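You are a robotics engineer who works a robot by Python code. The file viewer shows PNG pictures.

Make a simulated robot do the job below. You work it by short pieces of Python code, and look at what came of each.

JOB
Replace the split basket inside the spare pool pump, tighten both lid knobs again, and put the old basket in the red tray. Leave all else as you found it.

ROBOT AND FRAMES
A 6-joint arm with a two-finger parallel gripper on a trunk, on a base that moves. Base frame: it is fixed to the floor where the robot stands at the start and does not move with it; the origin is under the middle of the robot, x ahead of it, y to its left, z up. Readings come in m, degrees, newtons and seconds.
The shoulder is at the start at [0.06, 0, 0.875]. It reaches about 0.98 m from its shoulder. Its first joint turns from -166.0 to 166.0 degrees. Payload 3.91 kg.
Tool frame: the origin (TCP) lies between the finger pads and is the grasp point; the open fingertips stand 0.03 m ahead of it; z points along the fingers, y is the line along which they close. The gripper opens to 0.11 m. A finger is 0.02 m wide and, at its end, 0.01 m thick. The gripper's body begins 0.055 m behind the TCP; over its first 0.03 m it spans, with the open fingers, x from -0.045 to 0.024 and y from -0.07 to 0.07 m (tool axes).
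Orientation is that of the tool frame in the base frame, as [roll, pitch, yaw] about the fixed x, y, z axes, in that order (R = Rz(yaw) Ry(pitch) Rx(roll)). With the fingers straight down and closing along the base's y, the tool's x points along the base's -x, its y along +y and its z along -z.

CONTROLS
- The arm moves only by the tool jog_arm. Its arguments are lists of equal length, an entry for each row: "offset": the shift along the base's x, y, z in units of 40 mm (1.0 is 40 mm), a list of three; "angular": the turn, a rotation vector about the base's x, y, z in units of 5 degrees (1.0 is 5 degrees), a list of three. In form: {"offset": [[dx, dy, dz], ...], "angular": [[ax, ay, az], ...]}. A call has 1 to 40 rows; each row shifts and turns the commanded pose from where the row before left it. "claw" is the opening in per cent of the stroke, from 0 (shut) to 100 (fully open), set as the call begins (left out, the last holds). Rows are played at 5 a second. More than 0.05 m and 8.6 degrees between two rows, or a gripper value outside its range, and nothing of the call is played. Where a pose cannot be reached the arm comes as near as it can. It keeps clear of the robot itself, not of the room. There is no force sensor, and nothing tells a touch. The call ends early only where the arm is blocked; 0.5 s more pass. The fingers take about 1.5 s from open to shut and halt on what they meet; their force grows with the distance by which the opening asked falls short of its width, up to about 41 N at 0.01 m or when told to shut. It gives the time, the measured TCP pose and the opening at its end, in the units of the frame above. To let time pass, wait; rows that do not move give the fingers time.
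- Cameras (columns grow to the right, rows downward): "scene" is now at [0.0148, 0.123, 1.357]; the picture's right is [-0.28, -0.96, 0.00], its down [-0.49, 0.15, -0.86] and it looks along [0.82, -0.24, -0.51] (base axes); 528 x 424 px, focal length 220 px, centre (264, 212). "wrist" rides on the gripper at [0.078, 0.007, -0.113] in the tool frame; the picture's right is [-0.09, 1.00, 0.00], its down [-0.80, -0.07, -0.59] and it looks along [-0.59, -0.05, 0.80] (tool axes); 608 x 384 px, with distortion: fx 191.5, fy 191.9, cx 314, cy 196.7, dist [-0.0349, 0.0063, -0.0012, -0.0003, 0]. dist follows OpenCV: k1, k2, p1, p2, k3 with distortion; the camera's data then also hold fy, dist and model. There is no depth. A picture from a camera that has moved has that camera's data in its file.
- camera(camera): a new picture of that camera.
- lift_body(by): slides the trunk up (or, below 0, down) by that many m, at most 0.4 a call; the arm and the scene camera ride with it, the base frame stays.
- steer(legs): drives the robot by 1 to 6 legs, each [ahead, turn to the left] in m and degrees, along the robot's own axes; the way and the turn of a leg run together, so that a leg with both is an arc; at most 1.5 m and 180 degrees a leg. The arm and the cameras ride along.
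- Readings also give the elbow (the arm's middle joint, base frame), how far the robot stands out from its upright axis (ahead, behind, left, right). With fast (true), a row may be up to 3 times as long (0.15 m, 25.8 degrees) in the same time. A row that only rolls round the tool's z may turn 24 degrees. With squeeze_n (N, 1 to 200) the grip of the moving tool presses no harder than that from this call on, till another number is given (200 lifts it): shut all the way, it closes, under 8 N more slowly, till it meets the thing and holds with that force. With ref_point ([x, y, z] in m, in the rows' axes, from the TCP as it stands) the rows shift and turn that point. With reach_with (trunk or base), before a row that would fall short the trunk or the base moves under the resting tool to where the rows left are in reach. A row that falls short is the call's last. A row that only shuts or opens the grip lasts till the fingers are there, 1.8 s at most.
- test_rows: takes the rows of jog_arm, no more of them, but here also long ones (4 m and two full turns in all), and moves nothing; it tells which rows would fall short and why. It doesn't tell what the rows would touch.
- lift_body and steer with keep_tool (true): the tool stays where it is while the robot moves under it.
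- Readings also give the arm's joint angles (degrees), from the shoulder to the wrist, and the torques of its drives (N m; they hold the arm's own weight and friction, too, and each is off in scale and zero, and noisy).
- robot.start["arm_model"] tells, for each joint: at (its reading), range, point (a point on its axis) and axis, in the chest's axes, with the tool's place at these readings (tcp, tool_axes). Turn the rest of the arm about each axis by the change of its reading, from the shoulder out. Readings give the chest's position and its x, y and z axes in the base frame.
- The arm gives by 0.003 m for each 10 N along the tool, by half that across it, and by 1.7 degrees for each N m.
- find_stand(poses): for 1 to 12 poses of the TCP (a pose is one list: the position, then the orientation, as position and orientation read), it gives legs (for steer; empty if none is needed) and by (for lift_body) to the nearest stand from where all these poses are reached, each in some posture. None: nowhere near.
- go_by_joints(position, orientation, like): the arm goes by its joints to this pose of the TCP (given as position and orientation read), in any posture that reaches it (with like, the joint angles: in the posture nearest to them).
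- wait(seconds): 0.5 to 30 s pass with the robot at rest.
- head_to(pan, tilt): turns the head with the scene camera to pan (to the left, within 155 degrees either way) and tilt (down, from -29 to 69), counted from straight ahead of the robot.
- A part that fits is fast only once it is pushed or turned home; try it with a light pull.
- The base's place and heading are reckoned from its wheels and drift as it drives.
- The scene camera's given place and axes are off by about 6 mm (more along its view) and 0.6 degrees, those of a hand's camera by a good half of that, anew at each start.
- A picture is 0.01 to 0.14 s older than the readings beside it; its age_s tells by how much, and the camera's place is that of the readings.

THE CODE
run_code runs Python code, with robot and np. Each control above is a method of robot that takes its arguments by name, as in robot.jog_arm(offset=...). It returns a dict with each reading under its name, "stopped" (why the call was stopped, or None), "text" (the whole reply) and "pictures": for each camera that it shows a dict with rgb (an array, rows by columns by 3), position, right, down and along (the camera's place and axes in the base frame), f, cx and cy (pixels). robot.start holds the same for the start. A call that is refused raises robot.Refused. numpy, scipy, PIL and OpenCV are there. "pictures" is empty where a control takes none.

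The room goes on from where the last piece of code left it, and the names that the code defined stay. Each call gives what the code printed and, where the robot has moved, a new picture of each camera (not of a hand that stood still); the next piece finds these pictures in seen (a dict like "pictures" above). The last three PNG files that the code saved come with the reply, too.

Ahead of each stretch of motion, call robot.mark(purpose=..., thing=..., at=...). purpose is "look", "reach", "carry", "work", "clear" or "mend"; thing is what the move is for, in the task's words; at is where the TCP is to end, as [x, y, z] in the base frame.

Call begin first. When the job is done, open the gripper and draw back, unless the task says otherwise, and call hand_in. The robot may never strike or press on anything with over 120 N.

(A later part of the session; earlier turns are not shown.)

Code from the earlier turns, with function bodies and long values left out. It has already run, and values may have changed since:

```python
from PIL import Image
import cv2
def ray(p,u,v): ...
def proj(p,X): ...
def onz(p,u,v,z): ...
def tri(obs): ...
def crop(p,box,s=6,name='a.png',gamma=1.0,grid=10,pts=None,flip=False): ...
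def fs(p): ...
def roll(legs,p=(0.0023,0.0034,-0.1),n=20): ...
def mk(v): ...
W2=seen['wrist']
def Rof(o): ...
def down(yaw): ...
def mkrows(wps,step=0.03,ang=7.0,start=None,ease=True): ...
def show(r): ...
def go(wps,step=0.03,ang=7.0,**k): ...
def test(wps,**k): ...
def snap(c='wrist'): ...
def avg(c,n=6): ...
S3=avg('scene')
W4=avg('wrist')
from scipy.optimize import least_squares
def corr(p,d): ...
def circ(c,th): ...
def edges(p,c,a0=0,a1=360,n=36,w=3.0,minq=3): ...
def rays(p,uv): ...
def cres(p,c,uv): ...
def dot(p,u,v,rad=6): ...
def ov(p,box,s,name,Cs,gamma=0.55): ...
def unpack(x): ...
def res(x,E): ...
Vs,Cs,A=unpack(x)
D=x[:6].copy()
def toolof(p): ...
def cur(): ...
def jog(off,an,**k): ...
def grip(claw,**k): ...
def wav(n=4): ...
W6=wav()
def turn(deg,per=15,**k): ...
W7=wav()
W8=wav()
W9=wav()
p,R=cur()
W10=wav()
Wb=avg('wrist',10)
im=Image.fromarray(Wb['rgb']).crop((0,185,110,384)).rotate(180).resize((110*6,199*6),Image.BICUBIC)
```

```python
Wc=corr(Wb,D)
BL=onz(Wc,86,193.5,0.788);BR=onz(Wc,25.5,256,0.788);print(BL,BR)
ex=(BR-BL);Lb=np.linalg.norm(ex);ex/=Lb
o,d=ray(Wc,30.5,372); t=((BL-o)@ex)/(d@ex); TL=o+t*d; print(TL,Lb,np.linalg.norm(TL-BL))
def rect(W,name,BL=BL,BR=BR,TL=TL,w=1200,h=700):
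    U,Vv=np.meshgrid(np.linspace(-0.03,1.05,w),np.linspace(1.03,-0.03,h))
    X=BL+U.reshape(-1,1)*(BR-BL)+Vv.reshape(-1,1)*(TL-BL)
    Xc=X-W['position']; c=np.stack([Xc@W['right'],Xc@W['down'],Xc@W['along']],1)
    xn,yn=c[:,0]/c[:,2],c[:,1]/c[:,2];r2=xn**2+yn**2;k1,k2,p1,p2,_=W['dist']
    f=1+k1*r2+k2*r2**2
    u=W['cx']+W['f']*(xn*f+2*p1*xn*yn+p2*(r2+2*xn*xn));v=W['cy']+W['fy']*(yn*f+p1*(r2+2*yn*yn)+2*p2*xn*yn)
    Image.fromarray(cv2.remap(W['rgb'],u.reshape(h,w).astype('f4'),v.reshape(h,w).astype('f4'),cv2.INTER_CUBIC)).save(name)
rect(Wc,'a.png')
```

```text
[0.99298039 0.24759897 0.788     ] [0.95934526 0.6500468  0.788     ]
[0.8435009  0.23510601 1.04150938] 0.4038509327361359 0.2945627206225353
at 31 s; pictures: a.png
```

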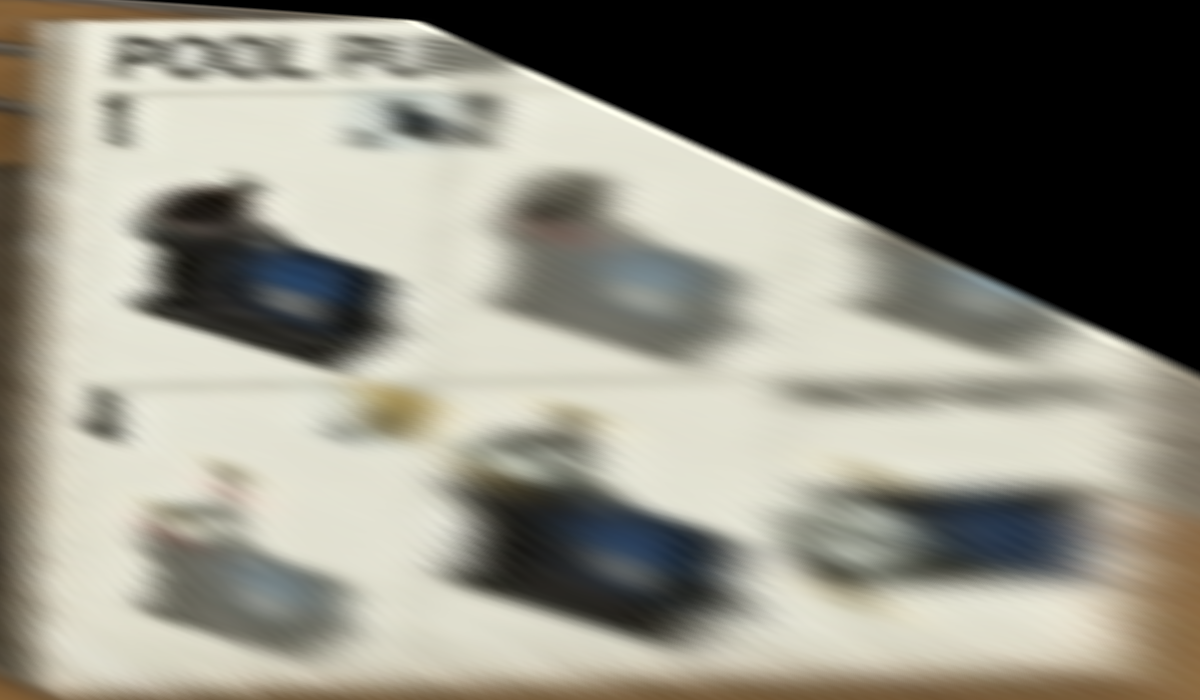

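```python
Axy=np.array([0.8963,-0.2425])
r=go([([*Axy,0.9853],None)],step=0.005)
r=grip(44)
r=turn(-333,per=22)
r=grip(0)
W11=wav(2); print(dot(W11,316,182.5,8))
def screw(deg,dz,per=8.4,**k):
    n=int(np.ceil(abs(deg)/per))
    return jog([[0,0,dz/n/0.04]]*n,[[0,0,deg/n/5]]*n,**k)
r=screw(110,0.0035)
```

```text
{'clock': 31.1, 'position': [0.8965, -0.2425, 0.9847], 'orientation': [-179.7, 0.2, -22.9], 'finger_gap': 0.0295, 'joint angles': [13.0, 38.6, 0.0, 92.1, 0.3, 49.4, -165.6], 'joint torques': [-0.19, -22.46, 0.01, -10.84, 0.14, -0.77, 0.02], 'stopped': None}
   err mm [ 0.2  0.  -0.6] deg [0.35 0.07 0.1 ]
{'clock': 31.9, 'position': [0.898, -0.2433, 0.9859], 'orientation': [-179.7, 0.1, -23.0], 'finger_gap': 0.0486, 'joint angles': [13.0, 38.6, 0.0, 91.8, 0.3, 49.6, -165.6], 'joint torques': [-0.12, -20.18, 0.19, -7.56, 0.05, 0.08, -0.01], 'stopped': None}
   err mm [ 1.7 -0.8  0.6] deg [ 0.32 -0.03 -0.  ]
{'clock': 35.7, 'position': [0.897, -0.2411, 0.985], 'orientation': [-179.8, 0.1, 3.9], 'finger_gap': 0.0486, 'joint angles': [12.9, 38.6, 0.0, 91.9, 0.3, 49.7, 167.6], 'joint torques': [0.31, -20.27, 0.02, -7.68, 0.11, -0.03, -0.02], 'stopped': None}
   err mm [ 0.7  1.4 -0.3] deg [ 0.19  0.11 -0.1 ]
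{'clock': 36.4, 'position': [0.8972, -0.2413, 0.9847], 'orientation': [-179.8, 0.1, 3.9], 'finger_gap': 0.0316, 'joint angles': [13.0, 38.6, 0.0, 91.9, 0.3, 49.7, 167.6], 'joint torques': [-0.43, -19.53, 0.07, -6.74, 0.34, 0.55, -0.03], 'stopped': None}
   err mm [ 0.9  1.2 -0.6] deg [ 0.19  0.11 -0.1 ]
(np.float64(316.1853777731424), np.float64(183.05639405813727))
{'clock': 39.6, 'position': [0.8963, -0.2405, 0.9847], 'orientation': [-179.7, 0.0, 113.9], 'finger_gap': 0.0316, 'joint angles': [12.7, 38.4, 0.0, 92.3, -0.3, 49.5, 58.3], 'joint torques': [1.47, -24.27, 0.05, -10.75, -0.32, -0.55, 0.0], 'stopped': None}
   err mm [ 0.   2.  -4.1] deg [-0.12  0.27 -0.1 ]
at 40 s; pictures: scene, wrist
```

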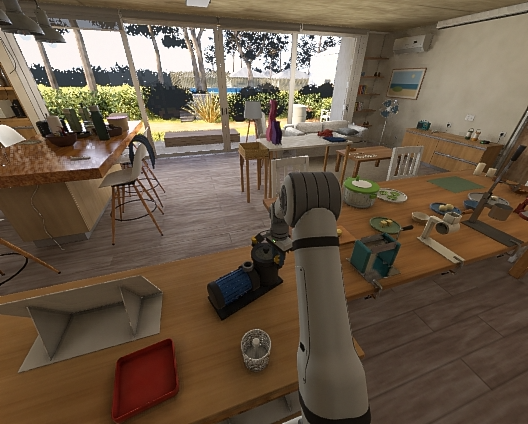

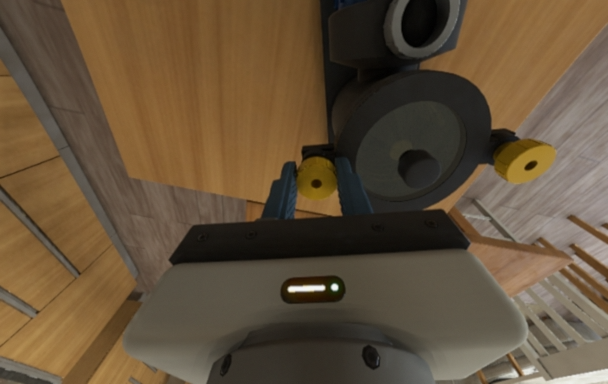

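```python
r=turn(112,per=14)
if (r['position'][2]-cur()[0][2])<-0.0018: r=turn(112,per=14)
```

```text
{'clock': 41.7, 'position': [0.8942, -0.2429, 0.9866], 'orientation': [-179.7, -0.2, -133.9], 'finger_gap': 0.0316, 'joint angles': [12.9, 38.2, 0.0, 92.6, -0.4, 49.0, -54.1], 'joint torques': [-1.65, -22.91, 0.1, -11.04, 0.46, -0.89, 0.03], 'stopped': None}
   err mm [-2.1 -0.4 -2.2] deg [-0.35 -0.08  0.1 ]
{'clock': 43.8, 'position': [0.8973, -0.2429, 0.9847], 'orientation': [-179.6, -0.2, -21.7], 'finger_gap': 0.0316, 'joint angles': [13.0, 38.3, 0.0, 92.3, 0.5, 49.2, -166.9], 'joint torques': [-0.63, -21.38, -0.16, -7.86, 0.06, 0.41, -0.03], 'stopped': None}
   err mm [ 1.  -0.4 -4.1] deg [ 0.3  -0.33  0.3 ]
at 44 s; pictures: scene, wrist
```

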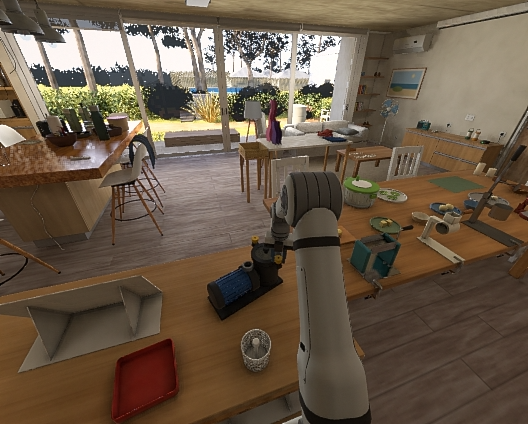

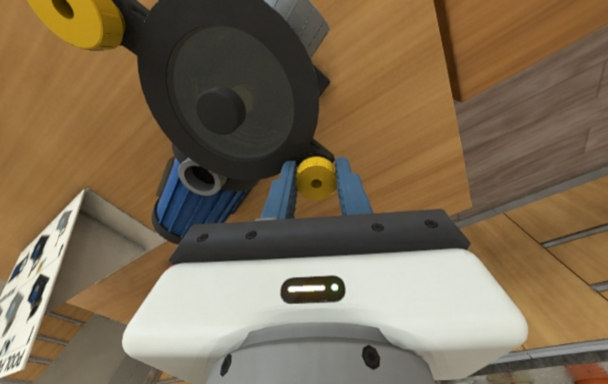

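```python
W12=wav()
print(toolof(corr(W12,-D))[0],toolof(corr(W10,-D))[0],dot(W12,316,182.5,8))
def fitc(W,c,arcs,free=(0,1,2),w=(4,2.5,1.5),minq=2):
    c=np.array(c,float); free=list(free)
    for ww in w:
        E=[edges(W,c,a,b,n=max(5,int((b-a)/6)),w=ww,minq=minq) for a,b in arcs]; uv=np.concatenate([e for e in E if len(e)])
        def f(y):
            cc=c.copy();cc[free]=y;return cres(W,cc,uv)
        s=least_squares(f,c[free],loss='soft_l1',f_scale=0.3,x_scale=0.001); c[free]=s.x
    return c.round(4),len(uv),np.abs(s.fun).mean().round(2)
for W in (W6,W7,W9,W10,W11,W12):
    print(fitc(W,Cs['lid'],[(-20,10),(45,100),(150,190),(220,290)]),toolof(corr(W,-D))[0].round(4))
ov(W12,(100,0,400,220),4,'a.png',[Cs['lid'],Cs['outi']]);ov(W10,(100,0,400,220),4,'b.png',[Cs['lid'],Cs['outi']])
```

```text
[ 0.89788031 -0.24446832  0.98642569] [ 0.89704837 -0.24365411  0.98571454] (np.float64(315.88454533836034), np.float64(183.30348584574097))
(array([ 0.9706, -0.2087,  0.9457,  0.0652]), 23, np.float64(0.13)) [ 0.8975 -0.2426  0.9827]
(array([ 0.9702, -0.2104,  0.9467,  0.0652]), 24, np.float64(0.13)) [ 0.8975 -0.244   0.9846]
(array([ 0.9696, -0.2096,  0.947 ,  0.0652]), 27, np.float64(0.34)) [ 0.8971 -0.2436  0.9857]
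(array([ 0.9697, -0.2098,  0.947 ,  0.0652]), 27, np.float64(0.34)) [ 0.897  -0.2437  0.9857]
(array([ 0.9692, -0.2094,  0.9451,  0.0652]), 23, np.float64(0.1)) [ 0.8971 -0.243   0.9843]
(array([ 0.9699, -0.2103,  0.946 ,  0.0652]), 25, np.float64(0.3)) [ 0.8979 -0.2445  0.9864]
at 44 s; pictures: a.png, b.png
```

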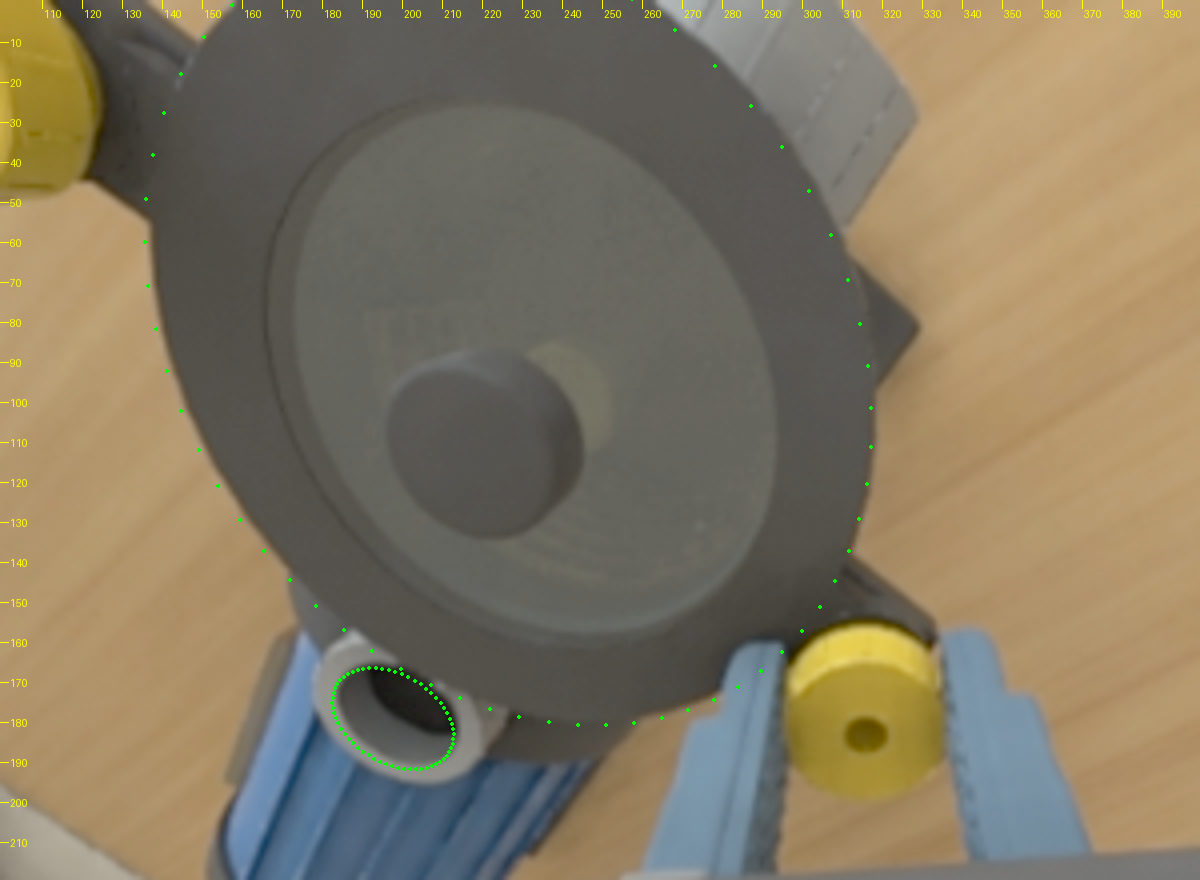

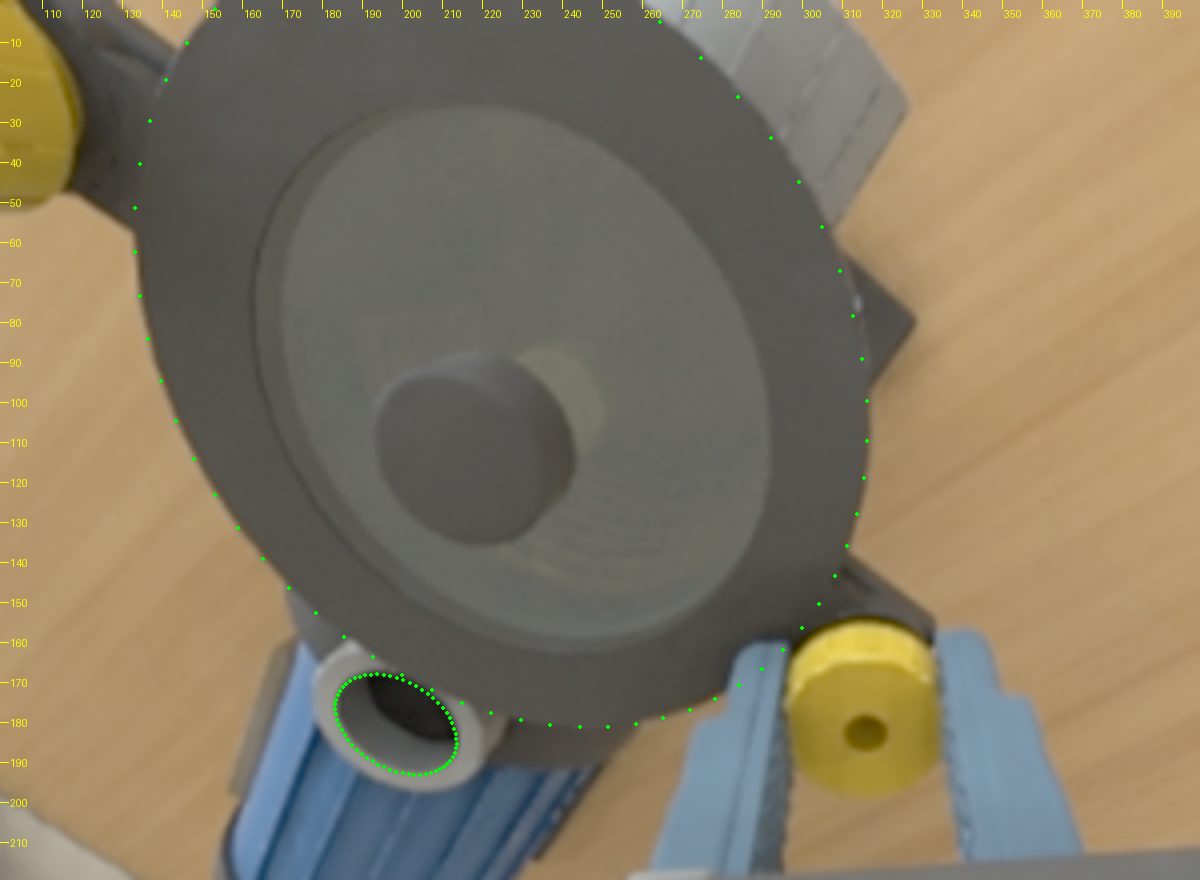

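```python
def lidz(W): 
    c,n,e=fitc(W,Cs['lid'],[(-20,10),(45,100),(150,190),(220,290)]); t=toolof(corr(W,-D))[0]
    return (t-c[:3]+[0.9697,-0.2088,0.947]).round(4),n,e
p,R=cur()
r=go([(p+[0,0,0.004],None)],step=0.004)
W13=wav(2);print(lidz(W13),cur()[0])
```

```text
{'clock': 44.4, 'position': [0.8973, -0.2429, 0.9848], 'orientation': [-179.6, -0.2, -21.8], 'finger_gap': 0.0316, 'joint angles': [13.0, 38.1, 0.0, 92.5, 0.4, 49.1, -166.8], 'joint torques': [-0.46, -27.04, 0.09, -9.43, 0.29, 1.04, 0.05], 'stopped': None}
   err mm [ 1.  -0.4 -8. ] deg [ 0.3  -0.33  0.2 ]
(array([ 0.8977, -0.243 ,  0.9874]), 25, np.float64(0.32)) [ 0.8963 -0.2425  0.9928]
at 44 s; pictures: scene, wrist
```

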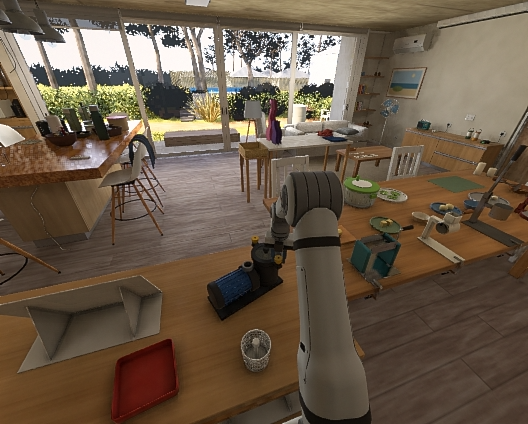

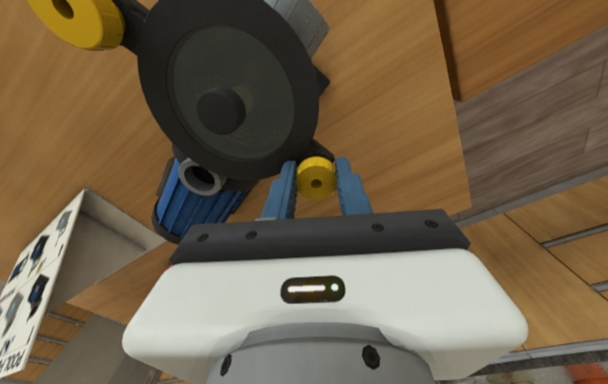

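```python
Axy=np.array([0.8967,-0.2426])
r=go([([*Axy,0.9872],None)],step=0.006)
r=grip(44)
r=turn(-334,per=22)
r=grip(0)
print(lidz(wav(2)))
r=screw(80,0.0045)
z=lidz(wav(2));print(z,cur()[0])
done=80
while z[0][2]<cur()[0][2]-0.0015 and done<330:
    r=turn(127,per=14);done+=127
    z=lidz(wav(2));print(done,z,cur()[0])
```

```text
{'clock': 44.8, 'position': [0.8973, -0.2429, 0.9847], 'orientation': [-179.6, -0.3, -21.8], 'finger_gap': 0.0316, 'joint angles': [13.0, 38.3, 0.0, 92.3, 0.5, 49.1, -166.8], 'joint torques': [-0.57, -21.15, -0.05, -7.68, 0.05, 0.41, 0.02], 'stopped': None}
   err mm [ 0.6 -0.3 -2.5] deg [ 0.26 -0.43  0.2 ]
{'clock': 45.7, 'position': [0.8954, -0.2426, 0.9863], 'orientation': [-179.6, -0.2, -21.8], 'finger_gap': 0.0486, 'joint angles': [13.0, 38.1, 0.0, 92.6, 0.4, 49.1, -166.8], 'joint torques': [-0.13, -20.81, -0.02, -7.47, 0.08, -0.06, 0.0], 'stopped': None}
   err mm [-1.3  0.  -0.9] deg [ 0.3  -0.33  0.2 ]
{'clock': 49.6, 'position': [0.8975, -0.242, 0.9854], 'orientation': [-179.8, 0.1, 3.6], 'finger_gap': 0.0486, 'joint angles': [12.9, 38.5, 0.0, 92.0, 0.2, 49.6, 167.9], 'joint torques': [0.7, -21.01, 0.07, -7.33, 0.01, -0.06, -0.02], 'stopped': None}
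   err mm [ 0.8  0.6 -1.8] deg [ 0.19  0.11 -0.4 ]
{'clock': 50.8, 'position': [0.8975, -0.242, 0.9851], 'orientation': [-179.8, 0.1, 3.6], 'finger_gap': 0.0306, 'joint angles': [12.9, 38.5, 0.0, 92.0, 0.2, 49.7, 167.9], 'joint torques': [0.64, -21.48, 0.09, -8.92, -0.09, -0.22, -0.03], 'stopped': None}
   err mm [ 0.8  0.6 -2.1] deg [ 0.19  0.11 -0.4 ]
(array([ 0.8973, -0.2423,  0.9869]), 23, np.float64(0.13))
{'clock': 53.1, 'position': [0.8958, -0.2406, 0.9865], 'orientation': [-179.7, 0.0, 84.1], 'finger_gap': 0.0306, 'joint angles': [12.8, 38.4, 0.0, 92.2, 0.0, 49.7, 87.9], 'joint torques': [1.62, -26.62, -0.07, -13.19, -0.3, -0.35, 0.05], 'stopped': None}
   err mm [-0.9  2.  -5.2] deg [0.03 0.3  0.1 ]
(array([ 0.8958, -0.2413,  0.9872]), 20, np.float64(0.12)) [ 0.8967 -0.2426  0.9917]
{'clock': 55.6, 'position': [0.8955, -0.2433, 0.9868], 'orientation': [-180.0, -0.4, -149.0], 'finger_gap': 0.0303, 'joint angles': [12.8, 38.4, 0.0, 92.2, -0.4, 49.8, -38.9], 'joint torques': [-1.92, -25.84, 0.09, -12.91, 0.45, -1.29, -0.03], 'stopped': None}
   err mm [-1.2 -0.7 -4.9] deg [-0.21  0.34  0.  ]
207 (array([ 0.8996, -0.243 ,  0.9858]), 10, np.float64(0.63)) [ 0.8967 -0.2426  0.9917]
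{'clock': 58.1, 'position': [0.8963, -0.2419, 0.9871], 'orientation': [180.0, 0.2, -21.8], 'finger_gap': 0.0303, 'joint angles': [12.9, 38.3, 0.0, 92.1, 0.0, 49.7, -166.4], 'joint torques': [-1.28, -26.42, 0.02, -11.67, 0.75, -0.61, -0.01], 'stopped': None}
   err mm [-0.4  0.7 -4.6] deg [0.07 0.19 0.2 ]
334 (array([ 0.8971, -0.2429,  0.988 ]), 26, np.float64(0.25)) [ 0.8967 -0.2426  0.9917]
at 58 s; pictures: scene, wrist
```

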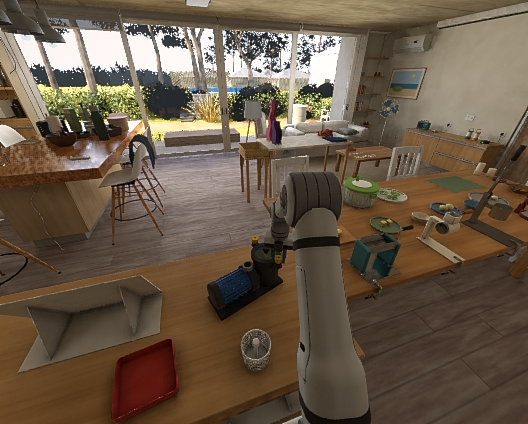

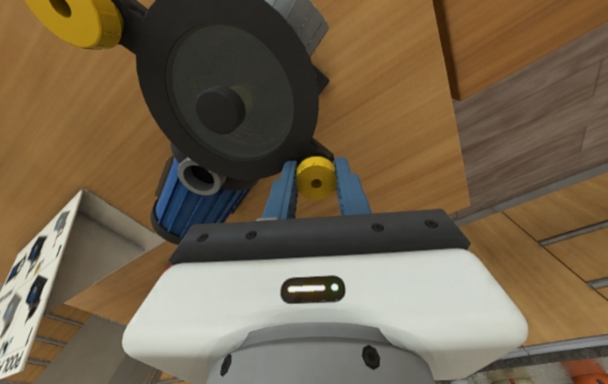

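```python
W14=wav(6)
for W in (W10,W13,W14):
    z=lidz(W); t,Rr=toolof(corr(W,-D)); Wq=dict(W); Wq['position']=W['position']+z[0]-t
    o,d=ray(Wq,*dot(W,316,183,8)); s_=((Axy-o[:2])@d[:2])/(d[:2]@d[:2])
    print(z,dot(W,316,183,8),(o+s_*d).round(4))
ims=[Image.fromarray((255*(W['rgb']/255.)**0.5).astype(np.uint8)).crop((290,130,345,205)).resize((440,600),Image.BICUBIC) for W in (W10,W13,W14)]
Image.fromarray(np.concatenate([np.array(i) for i in ims],1)).save('a.png')
S5=avg('scene',8)
ims=[Image.fromarray((255*(W['rgb']/255.)**0.5).astype(np.uint8)).crop((262,240,292,280)).resize((600,800),Image.BICUBIC) for W in (S3,S5)]
Image.fromarray(np.concatenate([np.array(i) for i in ims],1)).save('b.png')
```

```text
(array([ 0.897 , -0.2427,  0.9857]), 27, np.float64(0.34)) (np.float64(315.9598140725355), np.float64(182.84188162363787)) [ 0.8966 -0.2428  0.976 ]
(array([ 0.8977, -0.243 ,  0.9874]), 25, np.float64(0.32)) (np.float64(315.8536899875769), np.float64(183.2258810208992)) [ 0.8967 -0.2426  0.9769]
(array([ 0.8972, -0.2429,  0.9879]), 25, np.float64(0.25)) (np.float64(315.8952292757695), np.float64(183.19156341806107)) [ 0.8966 -0.2428  0.9782]
at 58 s; pictures: a.png, b.png
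```

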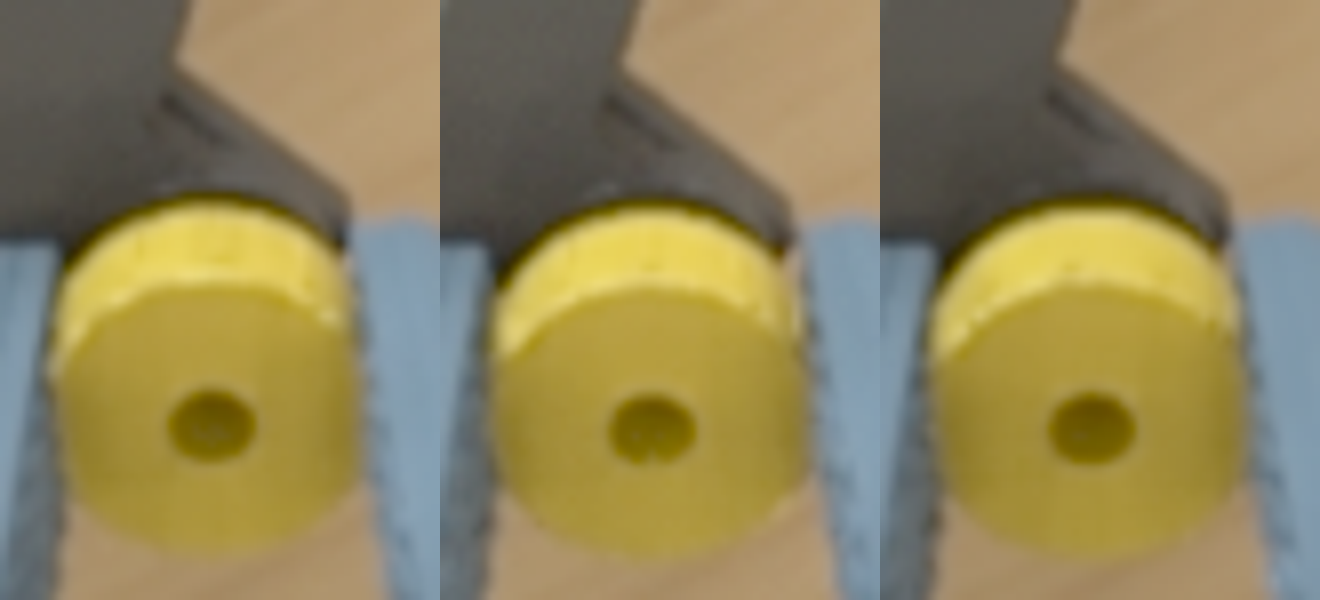

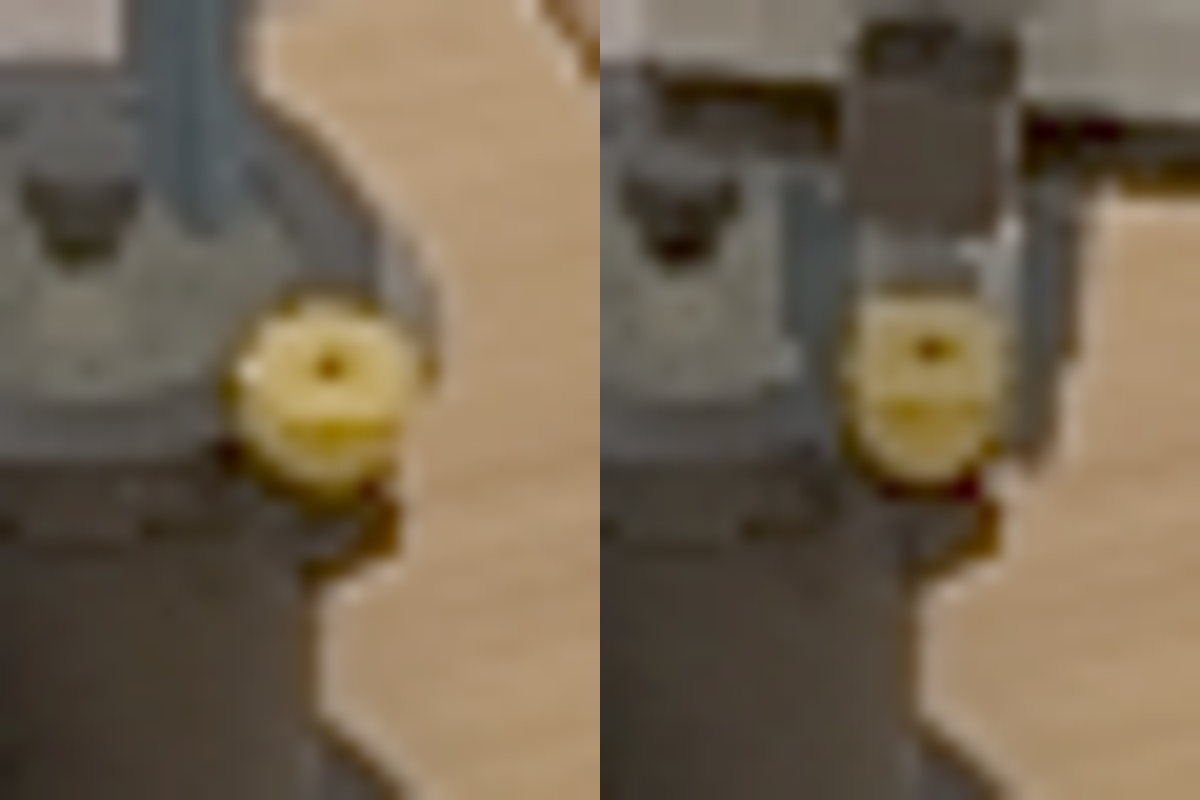

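```python
def rollrows(deg,per=20):
    n=int(np.ceil(abs(deg)/per))+1
    w=np.ones(n)
    if n>3: w[0]=w[-1]=0.5
    return [[0,0,0]]*n,[[0,0,float(v)/5] for v in w/w.sum()*deg]
def rewind(xy,z,deg,claw=44):
    p,R=cur()
    r=jog([((np.array([*xy,z])-p)/0.04).tolist()],[[0,0,0]])
    r=grip(claw)
    return jog(*rollrows(deg,22))
def stroke(deg,dz):
    r=grip(0)
    s=np.sign(deg)*8
    o,a=rollrows(deg-s,19)
    return jog([[0,0,dz/0.04]]+o,[[0,0,s/5]]+a)
zk=0.9882; total=1003
for i in range(2):
    rewind(Axy,zk,-334); r=stroke(334,0.005); total+=334
    W=wav(2); z=lidz(W); print('>>>',total,z,cur()[0],dot(W,316,183,8))
    if z[0][2]>cur()[0][2]-0.0018: print('free');break
    zk+=0.00116
```

```text
{'clock': 58.5, 'position': [0.8963, -0.242, 0.9871], 'orientation': [180.0, 0.2, -21.8], 'finger_gap': 0.0303, 'joint angles': [12.9, 38.4, 0.0, 92.0, 0.0, 49.6, -166.5], 'joint torques': [-0.08, -20.95, -0.1, -9.54, 0.09, -0.57, -0.01], 'stopped': None}
   err mm [-0.4  0.6 -1.1] deg [0.07 0.19 0.2 ]
{'clock': 59.3, 'position': [0.8963, -0.2417, 0.987], 'orientation': [180.0, 0.0, -22.3], 'finger_gap': 0.0483, 'joint angles': [12.9, 38.4, 0.0, 92.1, 0.0, 49.6, -165.9], 'joint torques': [0.12, -20.9, 0.07, -7.45, 0.16, -0.01, -0.04], 'stopped': None}
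   err mm [-0.4  0.9 -1.2] deg [ 0.   0.  -0.3]
{'clock': 63.3, 'position': [0.898, -0.2427, 0.9864], 'orientation': [-179.9, 0.2, 3.5], 'finger_gap': 0.0483, 'joint angles': [12.9, 38.5, 0.0, 91.8, 0.2, 49.8, 168.0], 'joint torques': [-0.36, -20.88, -0.13, -7.46, 0.0, -0.02, -0.05], 'stopped': None}
   err mm [ 1.3 -0.1 -1.8] deg [ 0.09  0.21 -0.5 ]
{'clock': 64.4, 'position': [0.8982, -0.2425, 0.9861], 'orientation': [-179.9, 0.2, 3.5], 'finger_gap': 0.0314, 'joint angles': [12.9, 38.5, 0.0, 91.8, 0.1, 49.8, 168.1], 'joint torques': [0.34, -21.48, 0.02, -9.0, -0.02, -0.13, 0.0], 'stopped': None}
   err mm [ 1.5  0.1 -2.1] deg [ 0.09  0.21 -0.5 ]
{'clock': 68.8, 'position': [0.897, -0.2426, 0.9871], 'orientation': [-179.9, -0.2, -22.1], 'finger_gap': 0.0314, 'joint angles': [12.9, 38.1, 0.0, 92.2, 0.0, 49.5, -166.3], 'joint torques': [-0.45, -26.86, 0.07, -12.05, 0.1, 0.15, 0.02], 'stopped': None}
   err mm [ 0.3  0.  -6.1] deg [ 0.02 -0.22 -0.1 ]
>>> 1337 (array([ 0.898 , -0.2433,  0.9888]), 25, np.float64(0.26)) [ 0.8967 -0.2426  0.9932] (np.float64(315.97859214514847), np.float64(184.27607490426809))
{'clock': 69.1, 'position': [0.897, -0.2426, 0.987], 'orientation': [-179.9, -0.2, -22.1], 'finger_gap': 0.0314, 'joint angles': [12.9, 38.2, 0.0, 92.1, 0.0, 49.5, -166.2], 'joint torques': [-0.38, -23.53, 0.04, -10.08, 0.2, 0.08, 0.03], 'stopped': None}
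   err mm [ 0.3  0.  -2.4] deg [ 0.02 -0.22 -0.1 ]
{'clock': 70.3, 'position': [0.8957, -0.2422, 0.9892], 'orientation': [-179.9, -0.2, -22.1], 'finger_gap': 0.0483, 'joint angles': [12.9, 38.2, 0.0, 92.1, 0.0, 49.6, -166.2], 'joint torques': [0.06, -20.17, 0.09, -7.65, 0.05, 0.02, 0.0], 'stopped': None}
   err mm [-1.   0.4 -0.2] deg [ 0.02 -0.22 -0.1 ]
{'clock': 74.1, 'position': [0.8956, -0.2423, 0.9894], 'orientation': [-179.8, 0.1, 3.5], 'finger_gap': 0.0483, 'joint angles': [13.0, 38.3, 0.0, 91.9, 0.2, 49.9, 168.2], 'joint torques': [-0.37, -20.99, 0.21, -7.56, -0.02, 0.01, -0.05], 'stopped': None}
   err mm [-1.1  0.3  0. ] deg [ 0.19  0.11 -0.5 ]
{'clock': 75.1, 'position': [0.8958, -0.2418, 0.9892], 'orientation': [-179.8, 0.1, 3.6], 'finger_gap': 0.0314, 'joint angles': [12.9, 38.3, 0.0, 91.9, 0.2, 50.0, 168.0], 'joint torques': [0.64, -21.57, 0.06, -8.77, -0.14, -0.24, 0.0], 'stopped': None}
   err mm [-0.9  0.8 -0.2] deg [ 0.19  0.11 -0.4 ]
{'clock': 79.6, 'position': [0.8974, -0.243, 0.9928], 'orientation': [-179.8, 0.0, -22.1], 'finger_gap': 0.0314, 'joint angles': [13.0, 37.9, 0.0, 91.9, 0.2, 50.2, -166.4], 'joint torques': [-0.19, -20.12, -0.02, -8.15, 0.03, 0.05, 0.04], 'stopped': None}
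   err mm [ 0.7 -0.4 -1.6] deg [ 0.19 -0.08 -0.1 ]
>>> 1671 (array([ 0.8976, -0.2432,  0.9936]), 26, np.float64(0.36)) [ 0.8967  -0.2426   0.99436] (np.float64(315.8800674245515), np.float64(182.94718410135232))
free
at 80 s; pictures: scene, wrist
```

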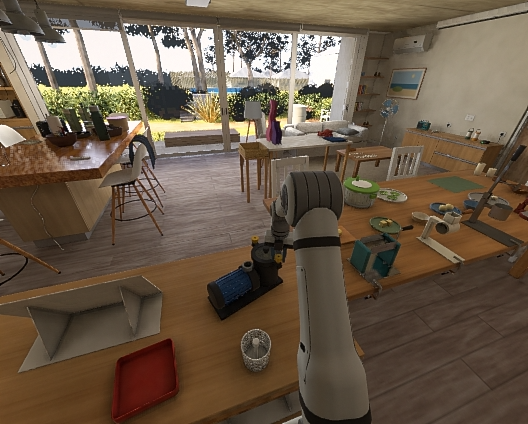

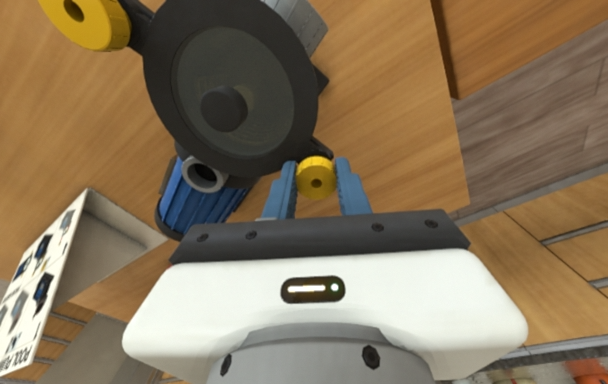

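```python
robot.mark(purpose='carry',thing='near lid knob',at=[0.8967,-0.2426,1.02])
r=go([([*Axy,1.02],None)],step=0.012)
W15=wav(6);S6=avg('scene',8)
crop(W15,(250,90,390,210),10,'a.png',gamma=0.45,grid=5)
crop(S6,(255,230,300,280),20,'b.png',gamma=0.5,grid=5)
ims=[]
for W,(u,v) in [(W2,(150,28)),(W8,(133,183)),(W4,(155,182)),(W9,(474,206))]:
    crop(W,(u-15,v-15,u+15,v+15),12,'t.png',grid=5,gamma=0.7); ims.append(np.array(Image.open('t.png')))
import os; os.remove('t.png')
Image.fromarray(np.concatenate(ims,1)).save('c.png')
```

```text
{'clock': 81.0, 'position': [0.8966, -0.2422, 1.0182], 'orientation': [-179.9, 0.0, -22.2], 'finger_gap': 0.0314, 'joint angles': [12.9, 35.9, 0.0, 90.8, 0.2, 53.2, -166.2], 'joint torques': [-0.03, -19.78, 0.14, -8.2, 0.08, 0.1, 0.02], 'stopped': None}
   err mm [-0.1  0.4 -1.8] deg [ 0.09 -0.04 -0.2 ]
at 81 s; pictures: scene, wrist, a.png, b.png, c.png
```

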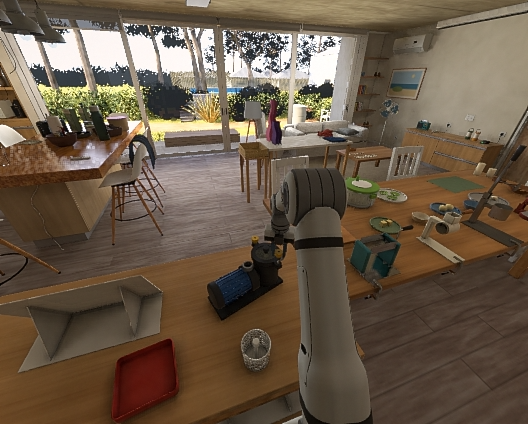

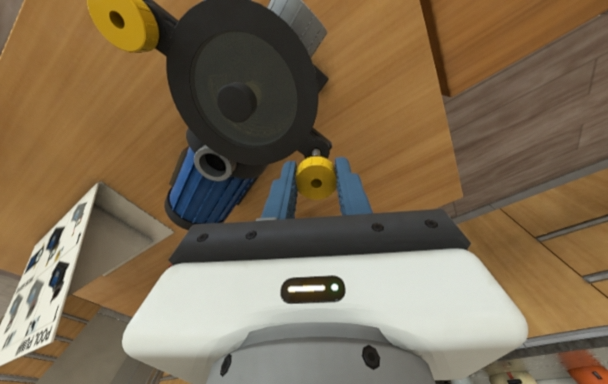

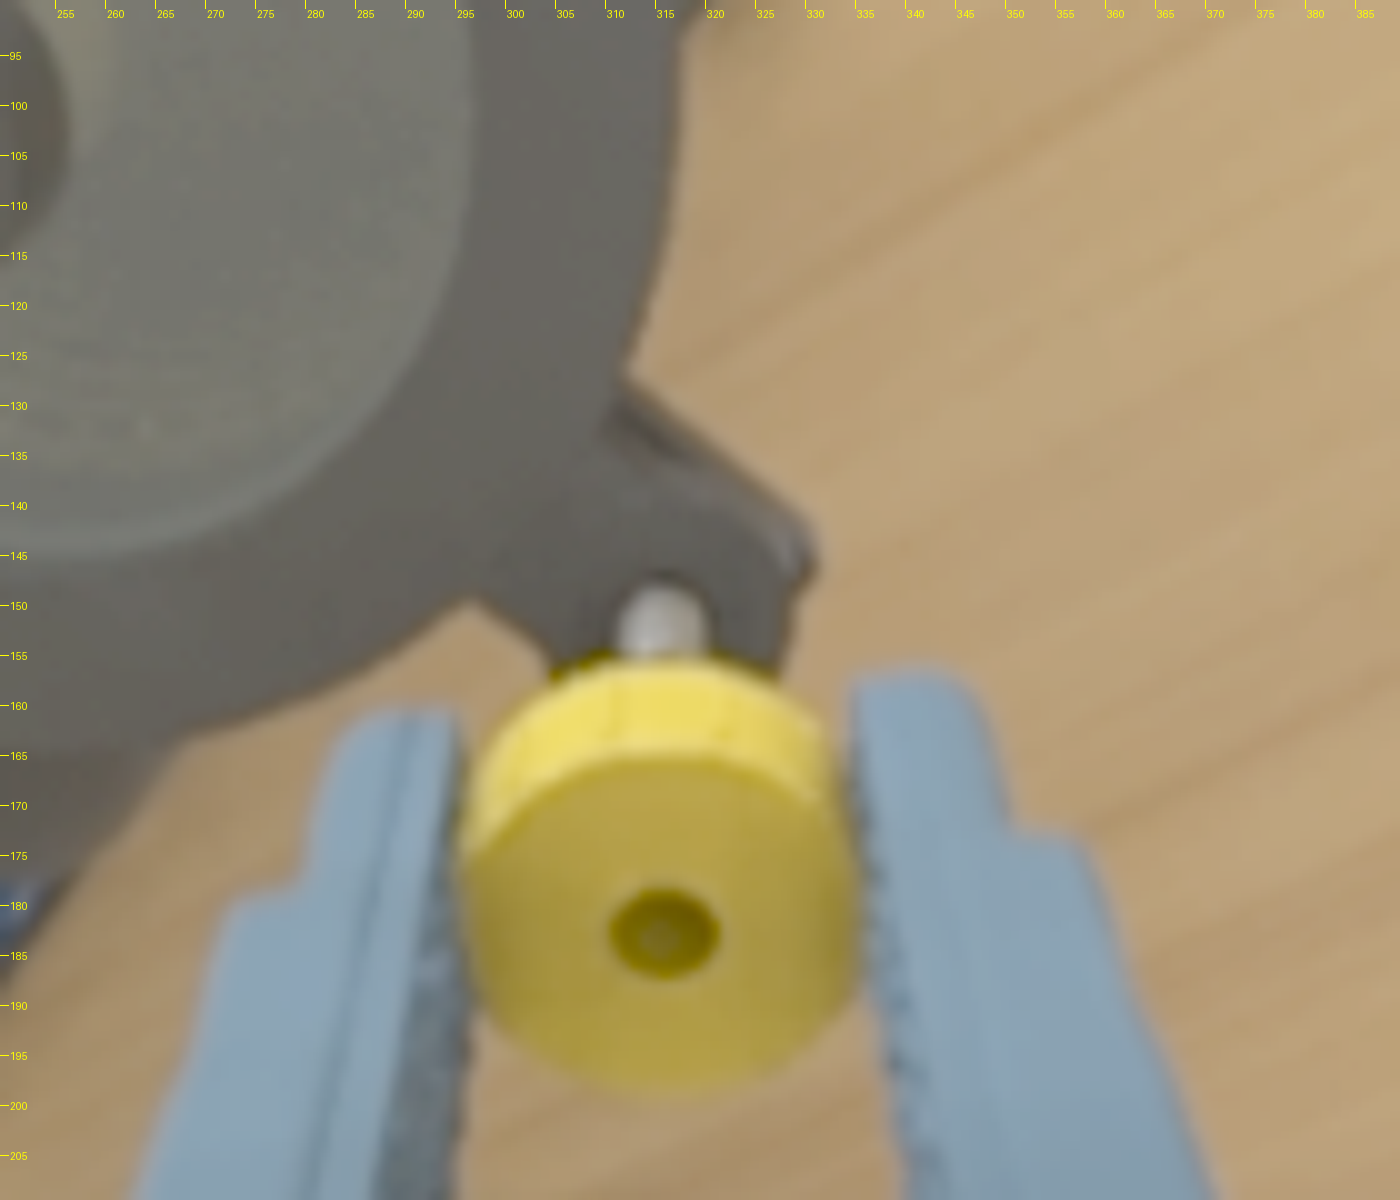

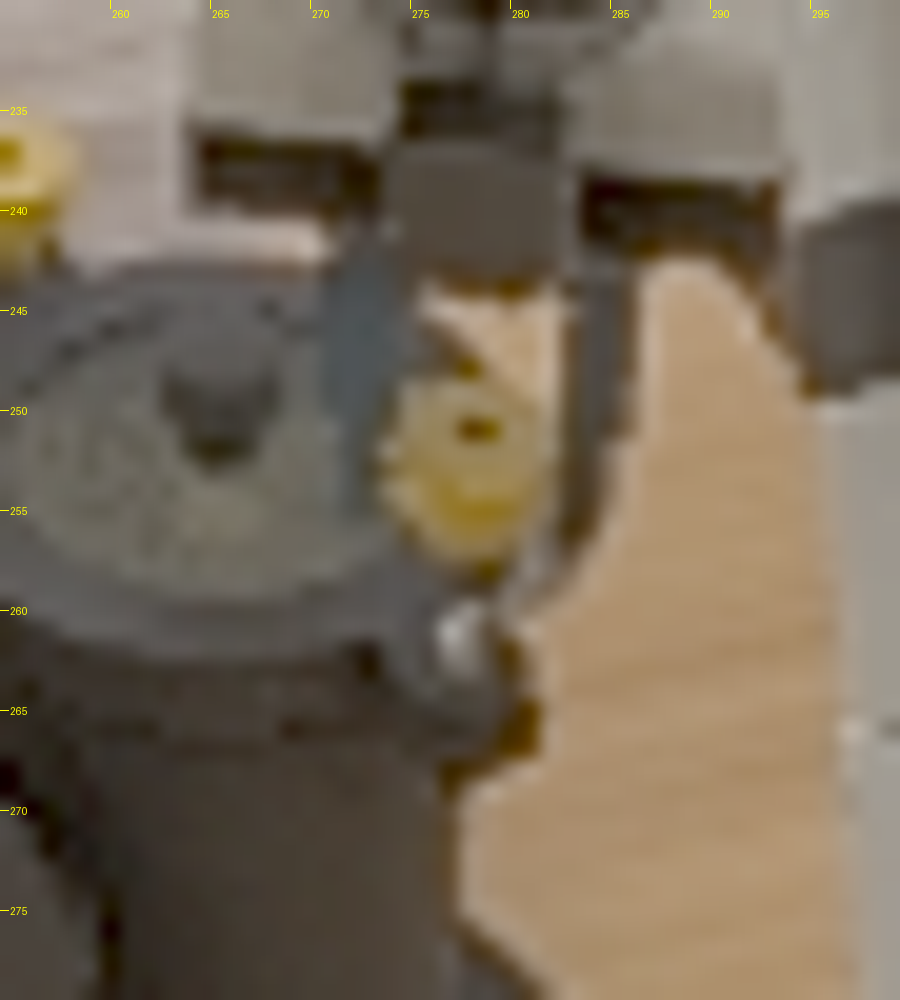

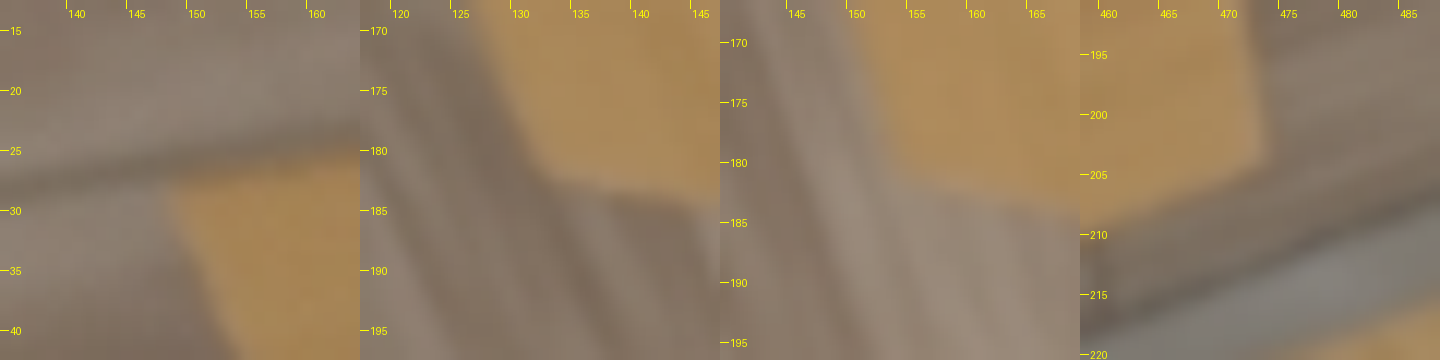

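```python
c2,c4=corr(W2,D),corr(W4,D)
print(tri([(c2,148,27.3),(W8,132.5,181.5),(c4,154.5,181),(W9,474.3,204)]))
print(tri([(c2,148,27.3),(W8,132.5,181.5)]),tri([(c2,148,27.3),(W9,474.3,204)]))
print('stand corner',tri([(W15,173,233.5),(W9,166,241)]))
crop(W15,(0,170,200,384),5,'a.png',gamma=0.8)
crop(W2,(385,0,560,180),6,'b.png',gamma=0.8)
# stud base from this picture
o,d=ray(W15,315.7,147.3); print(o,d)
for z in (0.944,0.946,0.95): print(z,onz(W15,315.7,147.3,z).round(4),onz(W15,311,152.5,z).round(4),onz(W15,320.5,152.5,z).round(4))
```

```text
(array([ 0.5745, -0.4706,  0.7744]), [0.0006, 0.0006, 0.001, 0.001])
(array([ 0.574 , -0.4719,  0.7731]), [0.0001, 0.0001]) (array([ 0.5743, -0.4702,  0.7755]), [0.0002, 0.0002])
stand corner (array([0.7979, 0.2635, 0.7634]), [0.004, 0.004])
[ 0.96737716 -0.27766551  1.13340855] [-0.33144691  0.163293   -0.92923535]
0.944 [ 0.8998 -0.2444  0.944 ] [ 0.897  -0.2374  0.944 ] [ 0.8925 -0.2463  0.944 ]
0.946 [ 0.9005 -0.2447  0.946 ] [ 0.8977 -0.2378  0.946 ] [ 0.8932 -0.2466  0.946 ]
0.95 [ 0.902  -0.2454  0.95  ] [ 0.8992 -0.2387  0.95  ] [ 0.8948 -0.2473  0.95  ]
at 81 s; pictures: a.png, b.png
```

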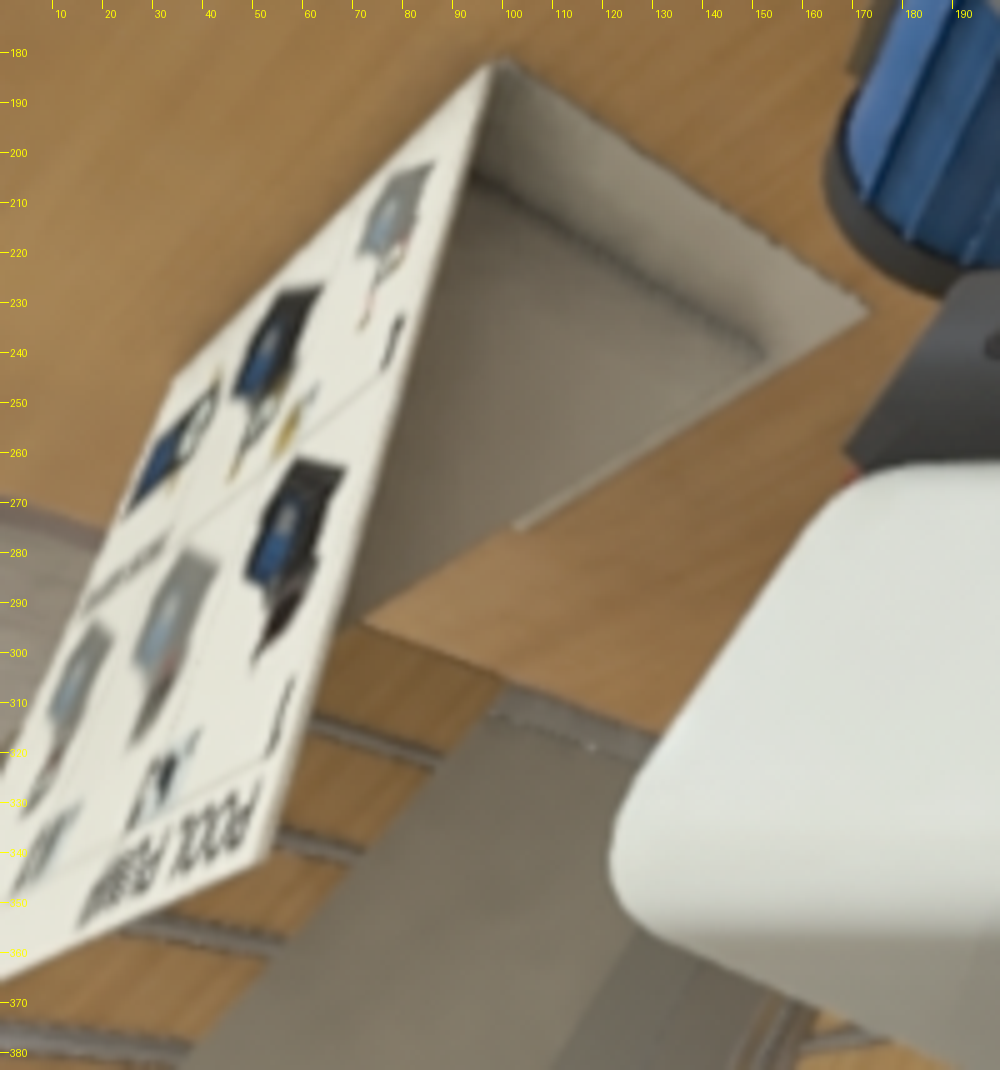

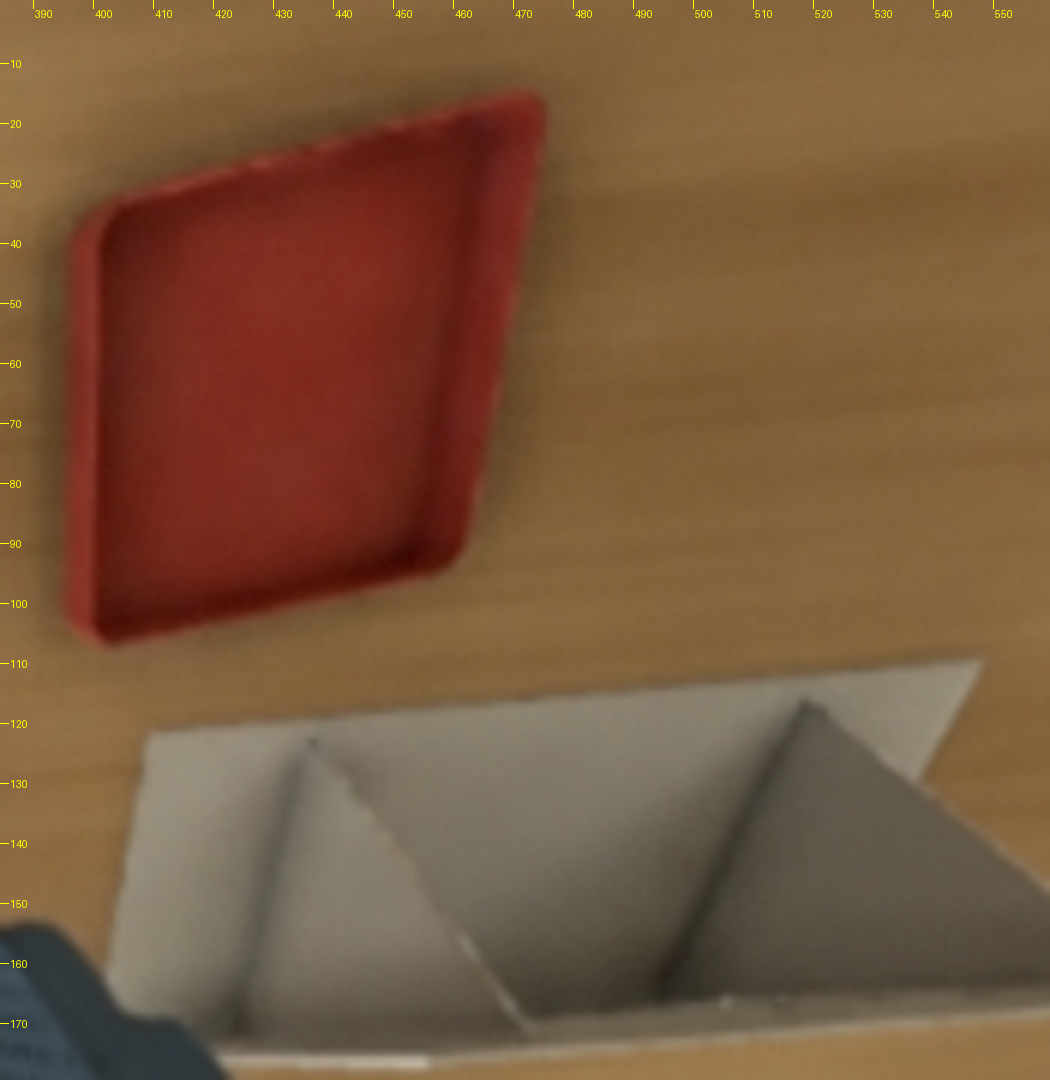

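```python
print(tri([(c2,409,121.3),(W15,173.5,232)]))
K1=np.array([0.82,-0.365]);K2=np.array([0.78,-0.285])
robot.mark(purpose='carry',thing='near lid knob',at=[*K1,0.812])
r=go([([0.845,-0.32,1.005],down(90)),([*K1,0.92],down(30)),([*K1,0.822],down(20))],step=0.028,ang=8)
W16=wav(4)
print(dot(W16,316,183,8))
crop(W16,(240,110,390,230),8,'a.png',gamma=0.7)
```

```text
(array([0.8043, 0.2311, 0.7808]), [0.0017, 0.0017])
{'clock': 85.8, 'position': [0.8209, -0.363, 0.8228], 'orientation': [179.9, 0.1, -160.1], 'finger_gap': 0.0314, 'joint angles': [26.9, 50.9, 0.0, 101.1, 0.1, 27.9, -42.2], 'joint torques': [-0.18, -21.7, 0.13, -5.13, 0.11, -0.01, -0.05], 'stopped': None}
   err mm [0.9 2.  0.8] deg [ 0.13 -0.06 -0.1 ]
(np.float64(315.6450886291508), np.float64(182.87820264726372))
at 86 s; pictures: scene, wrist, a.png
```

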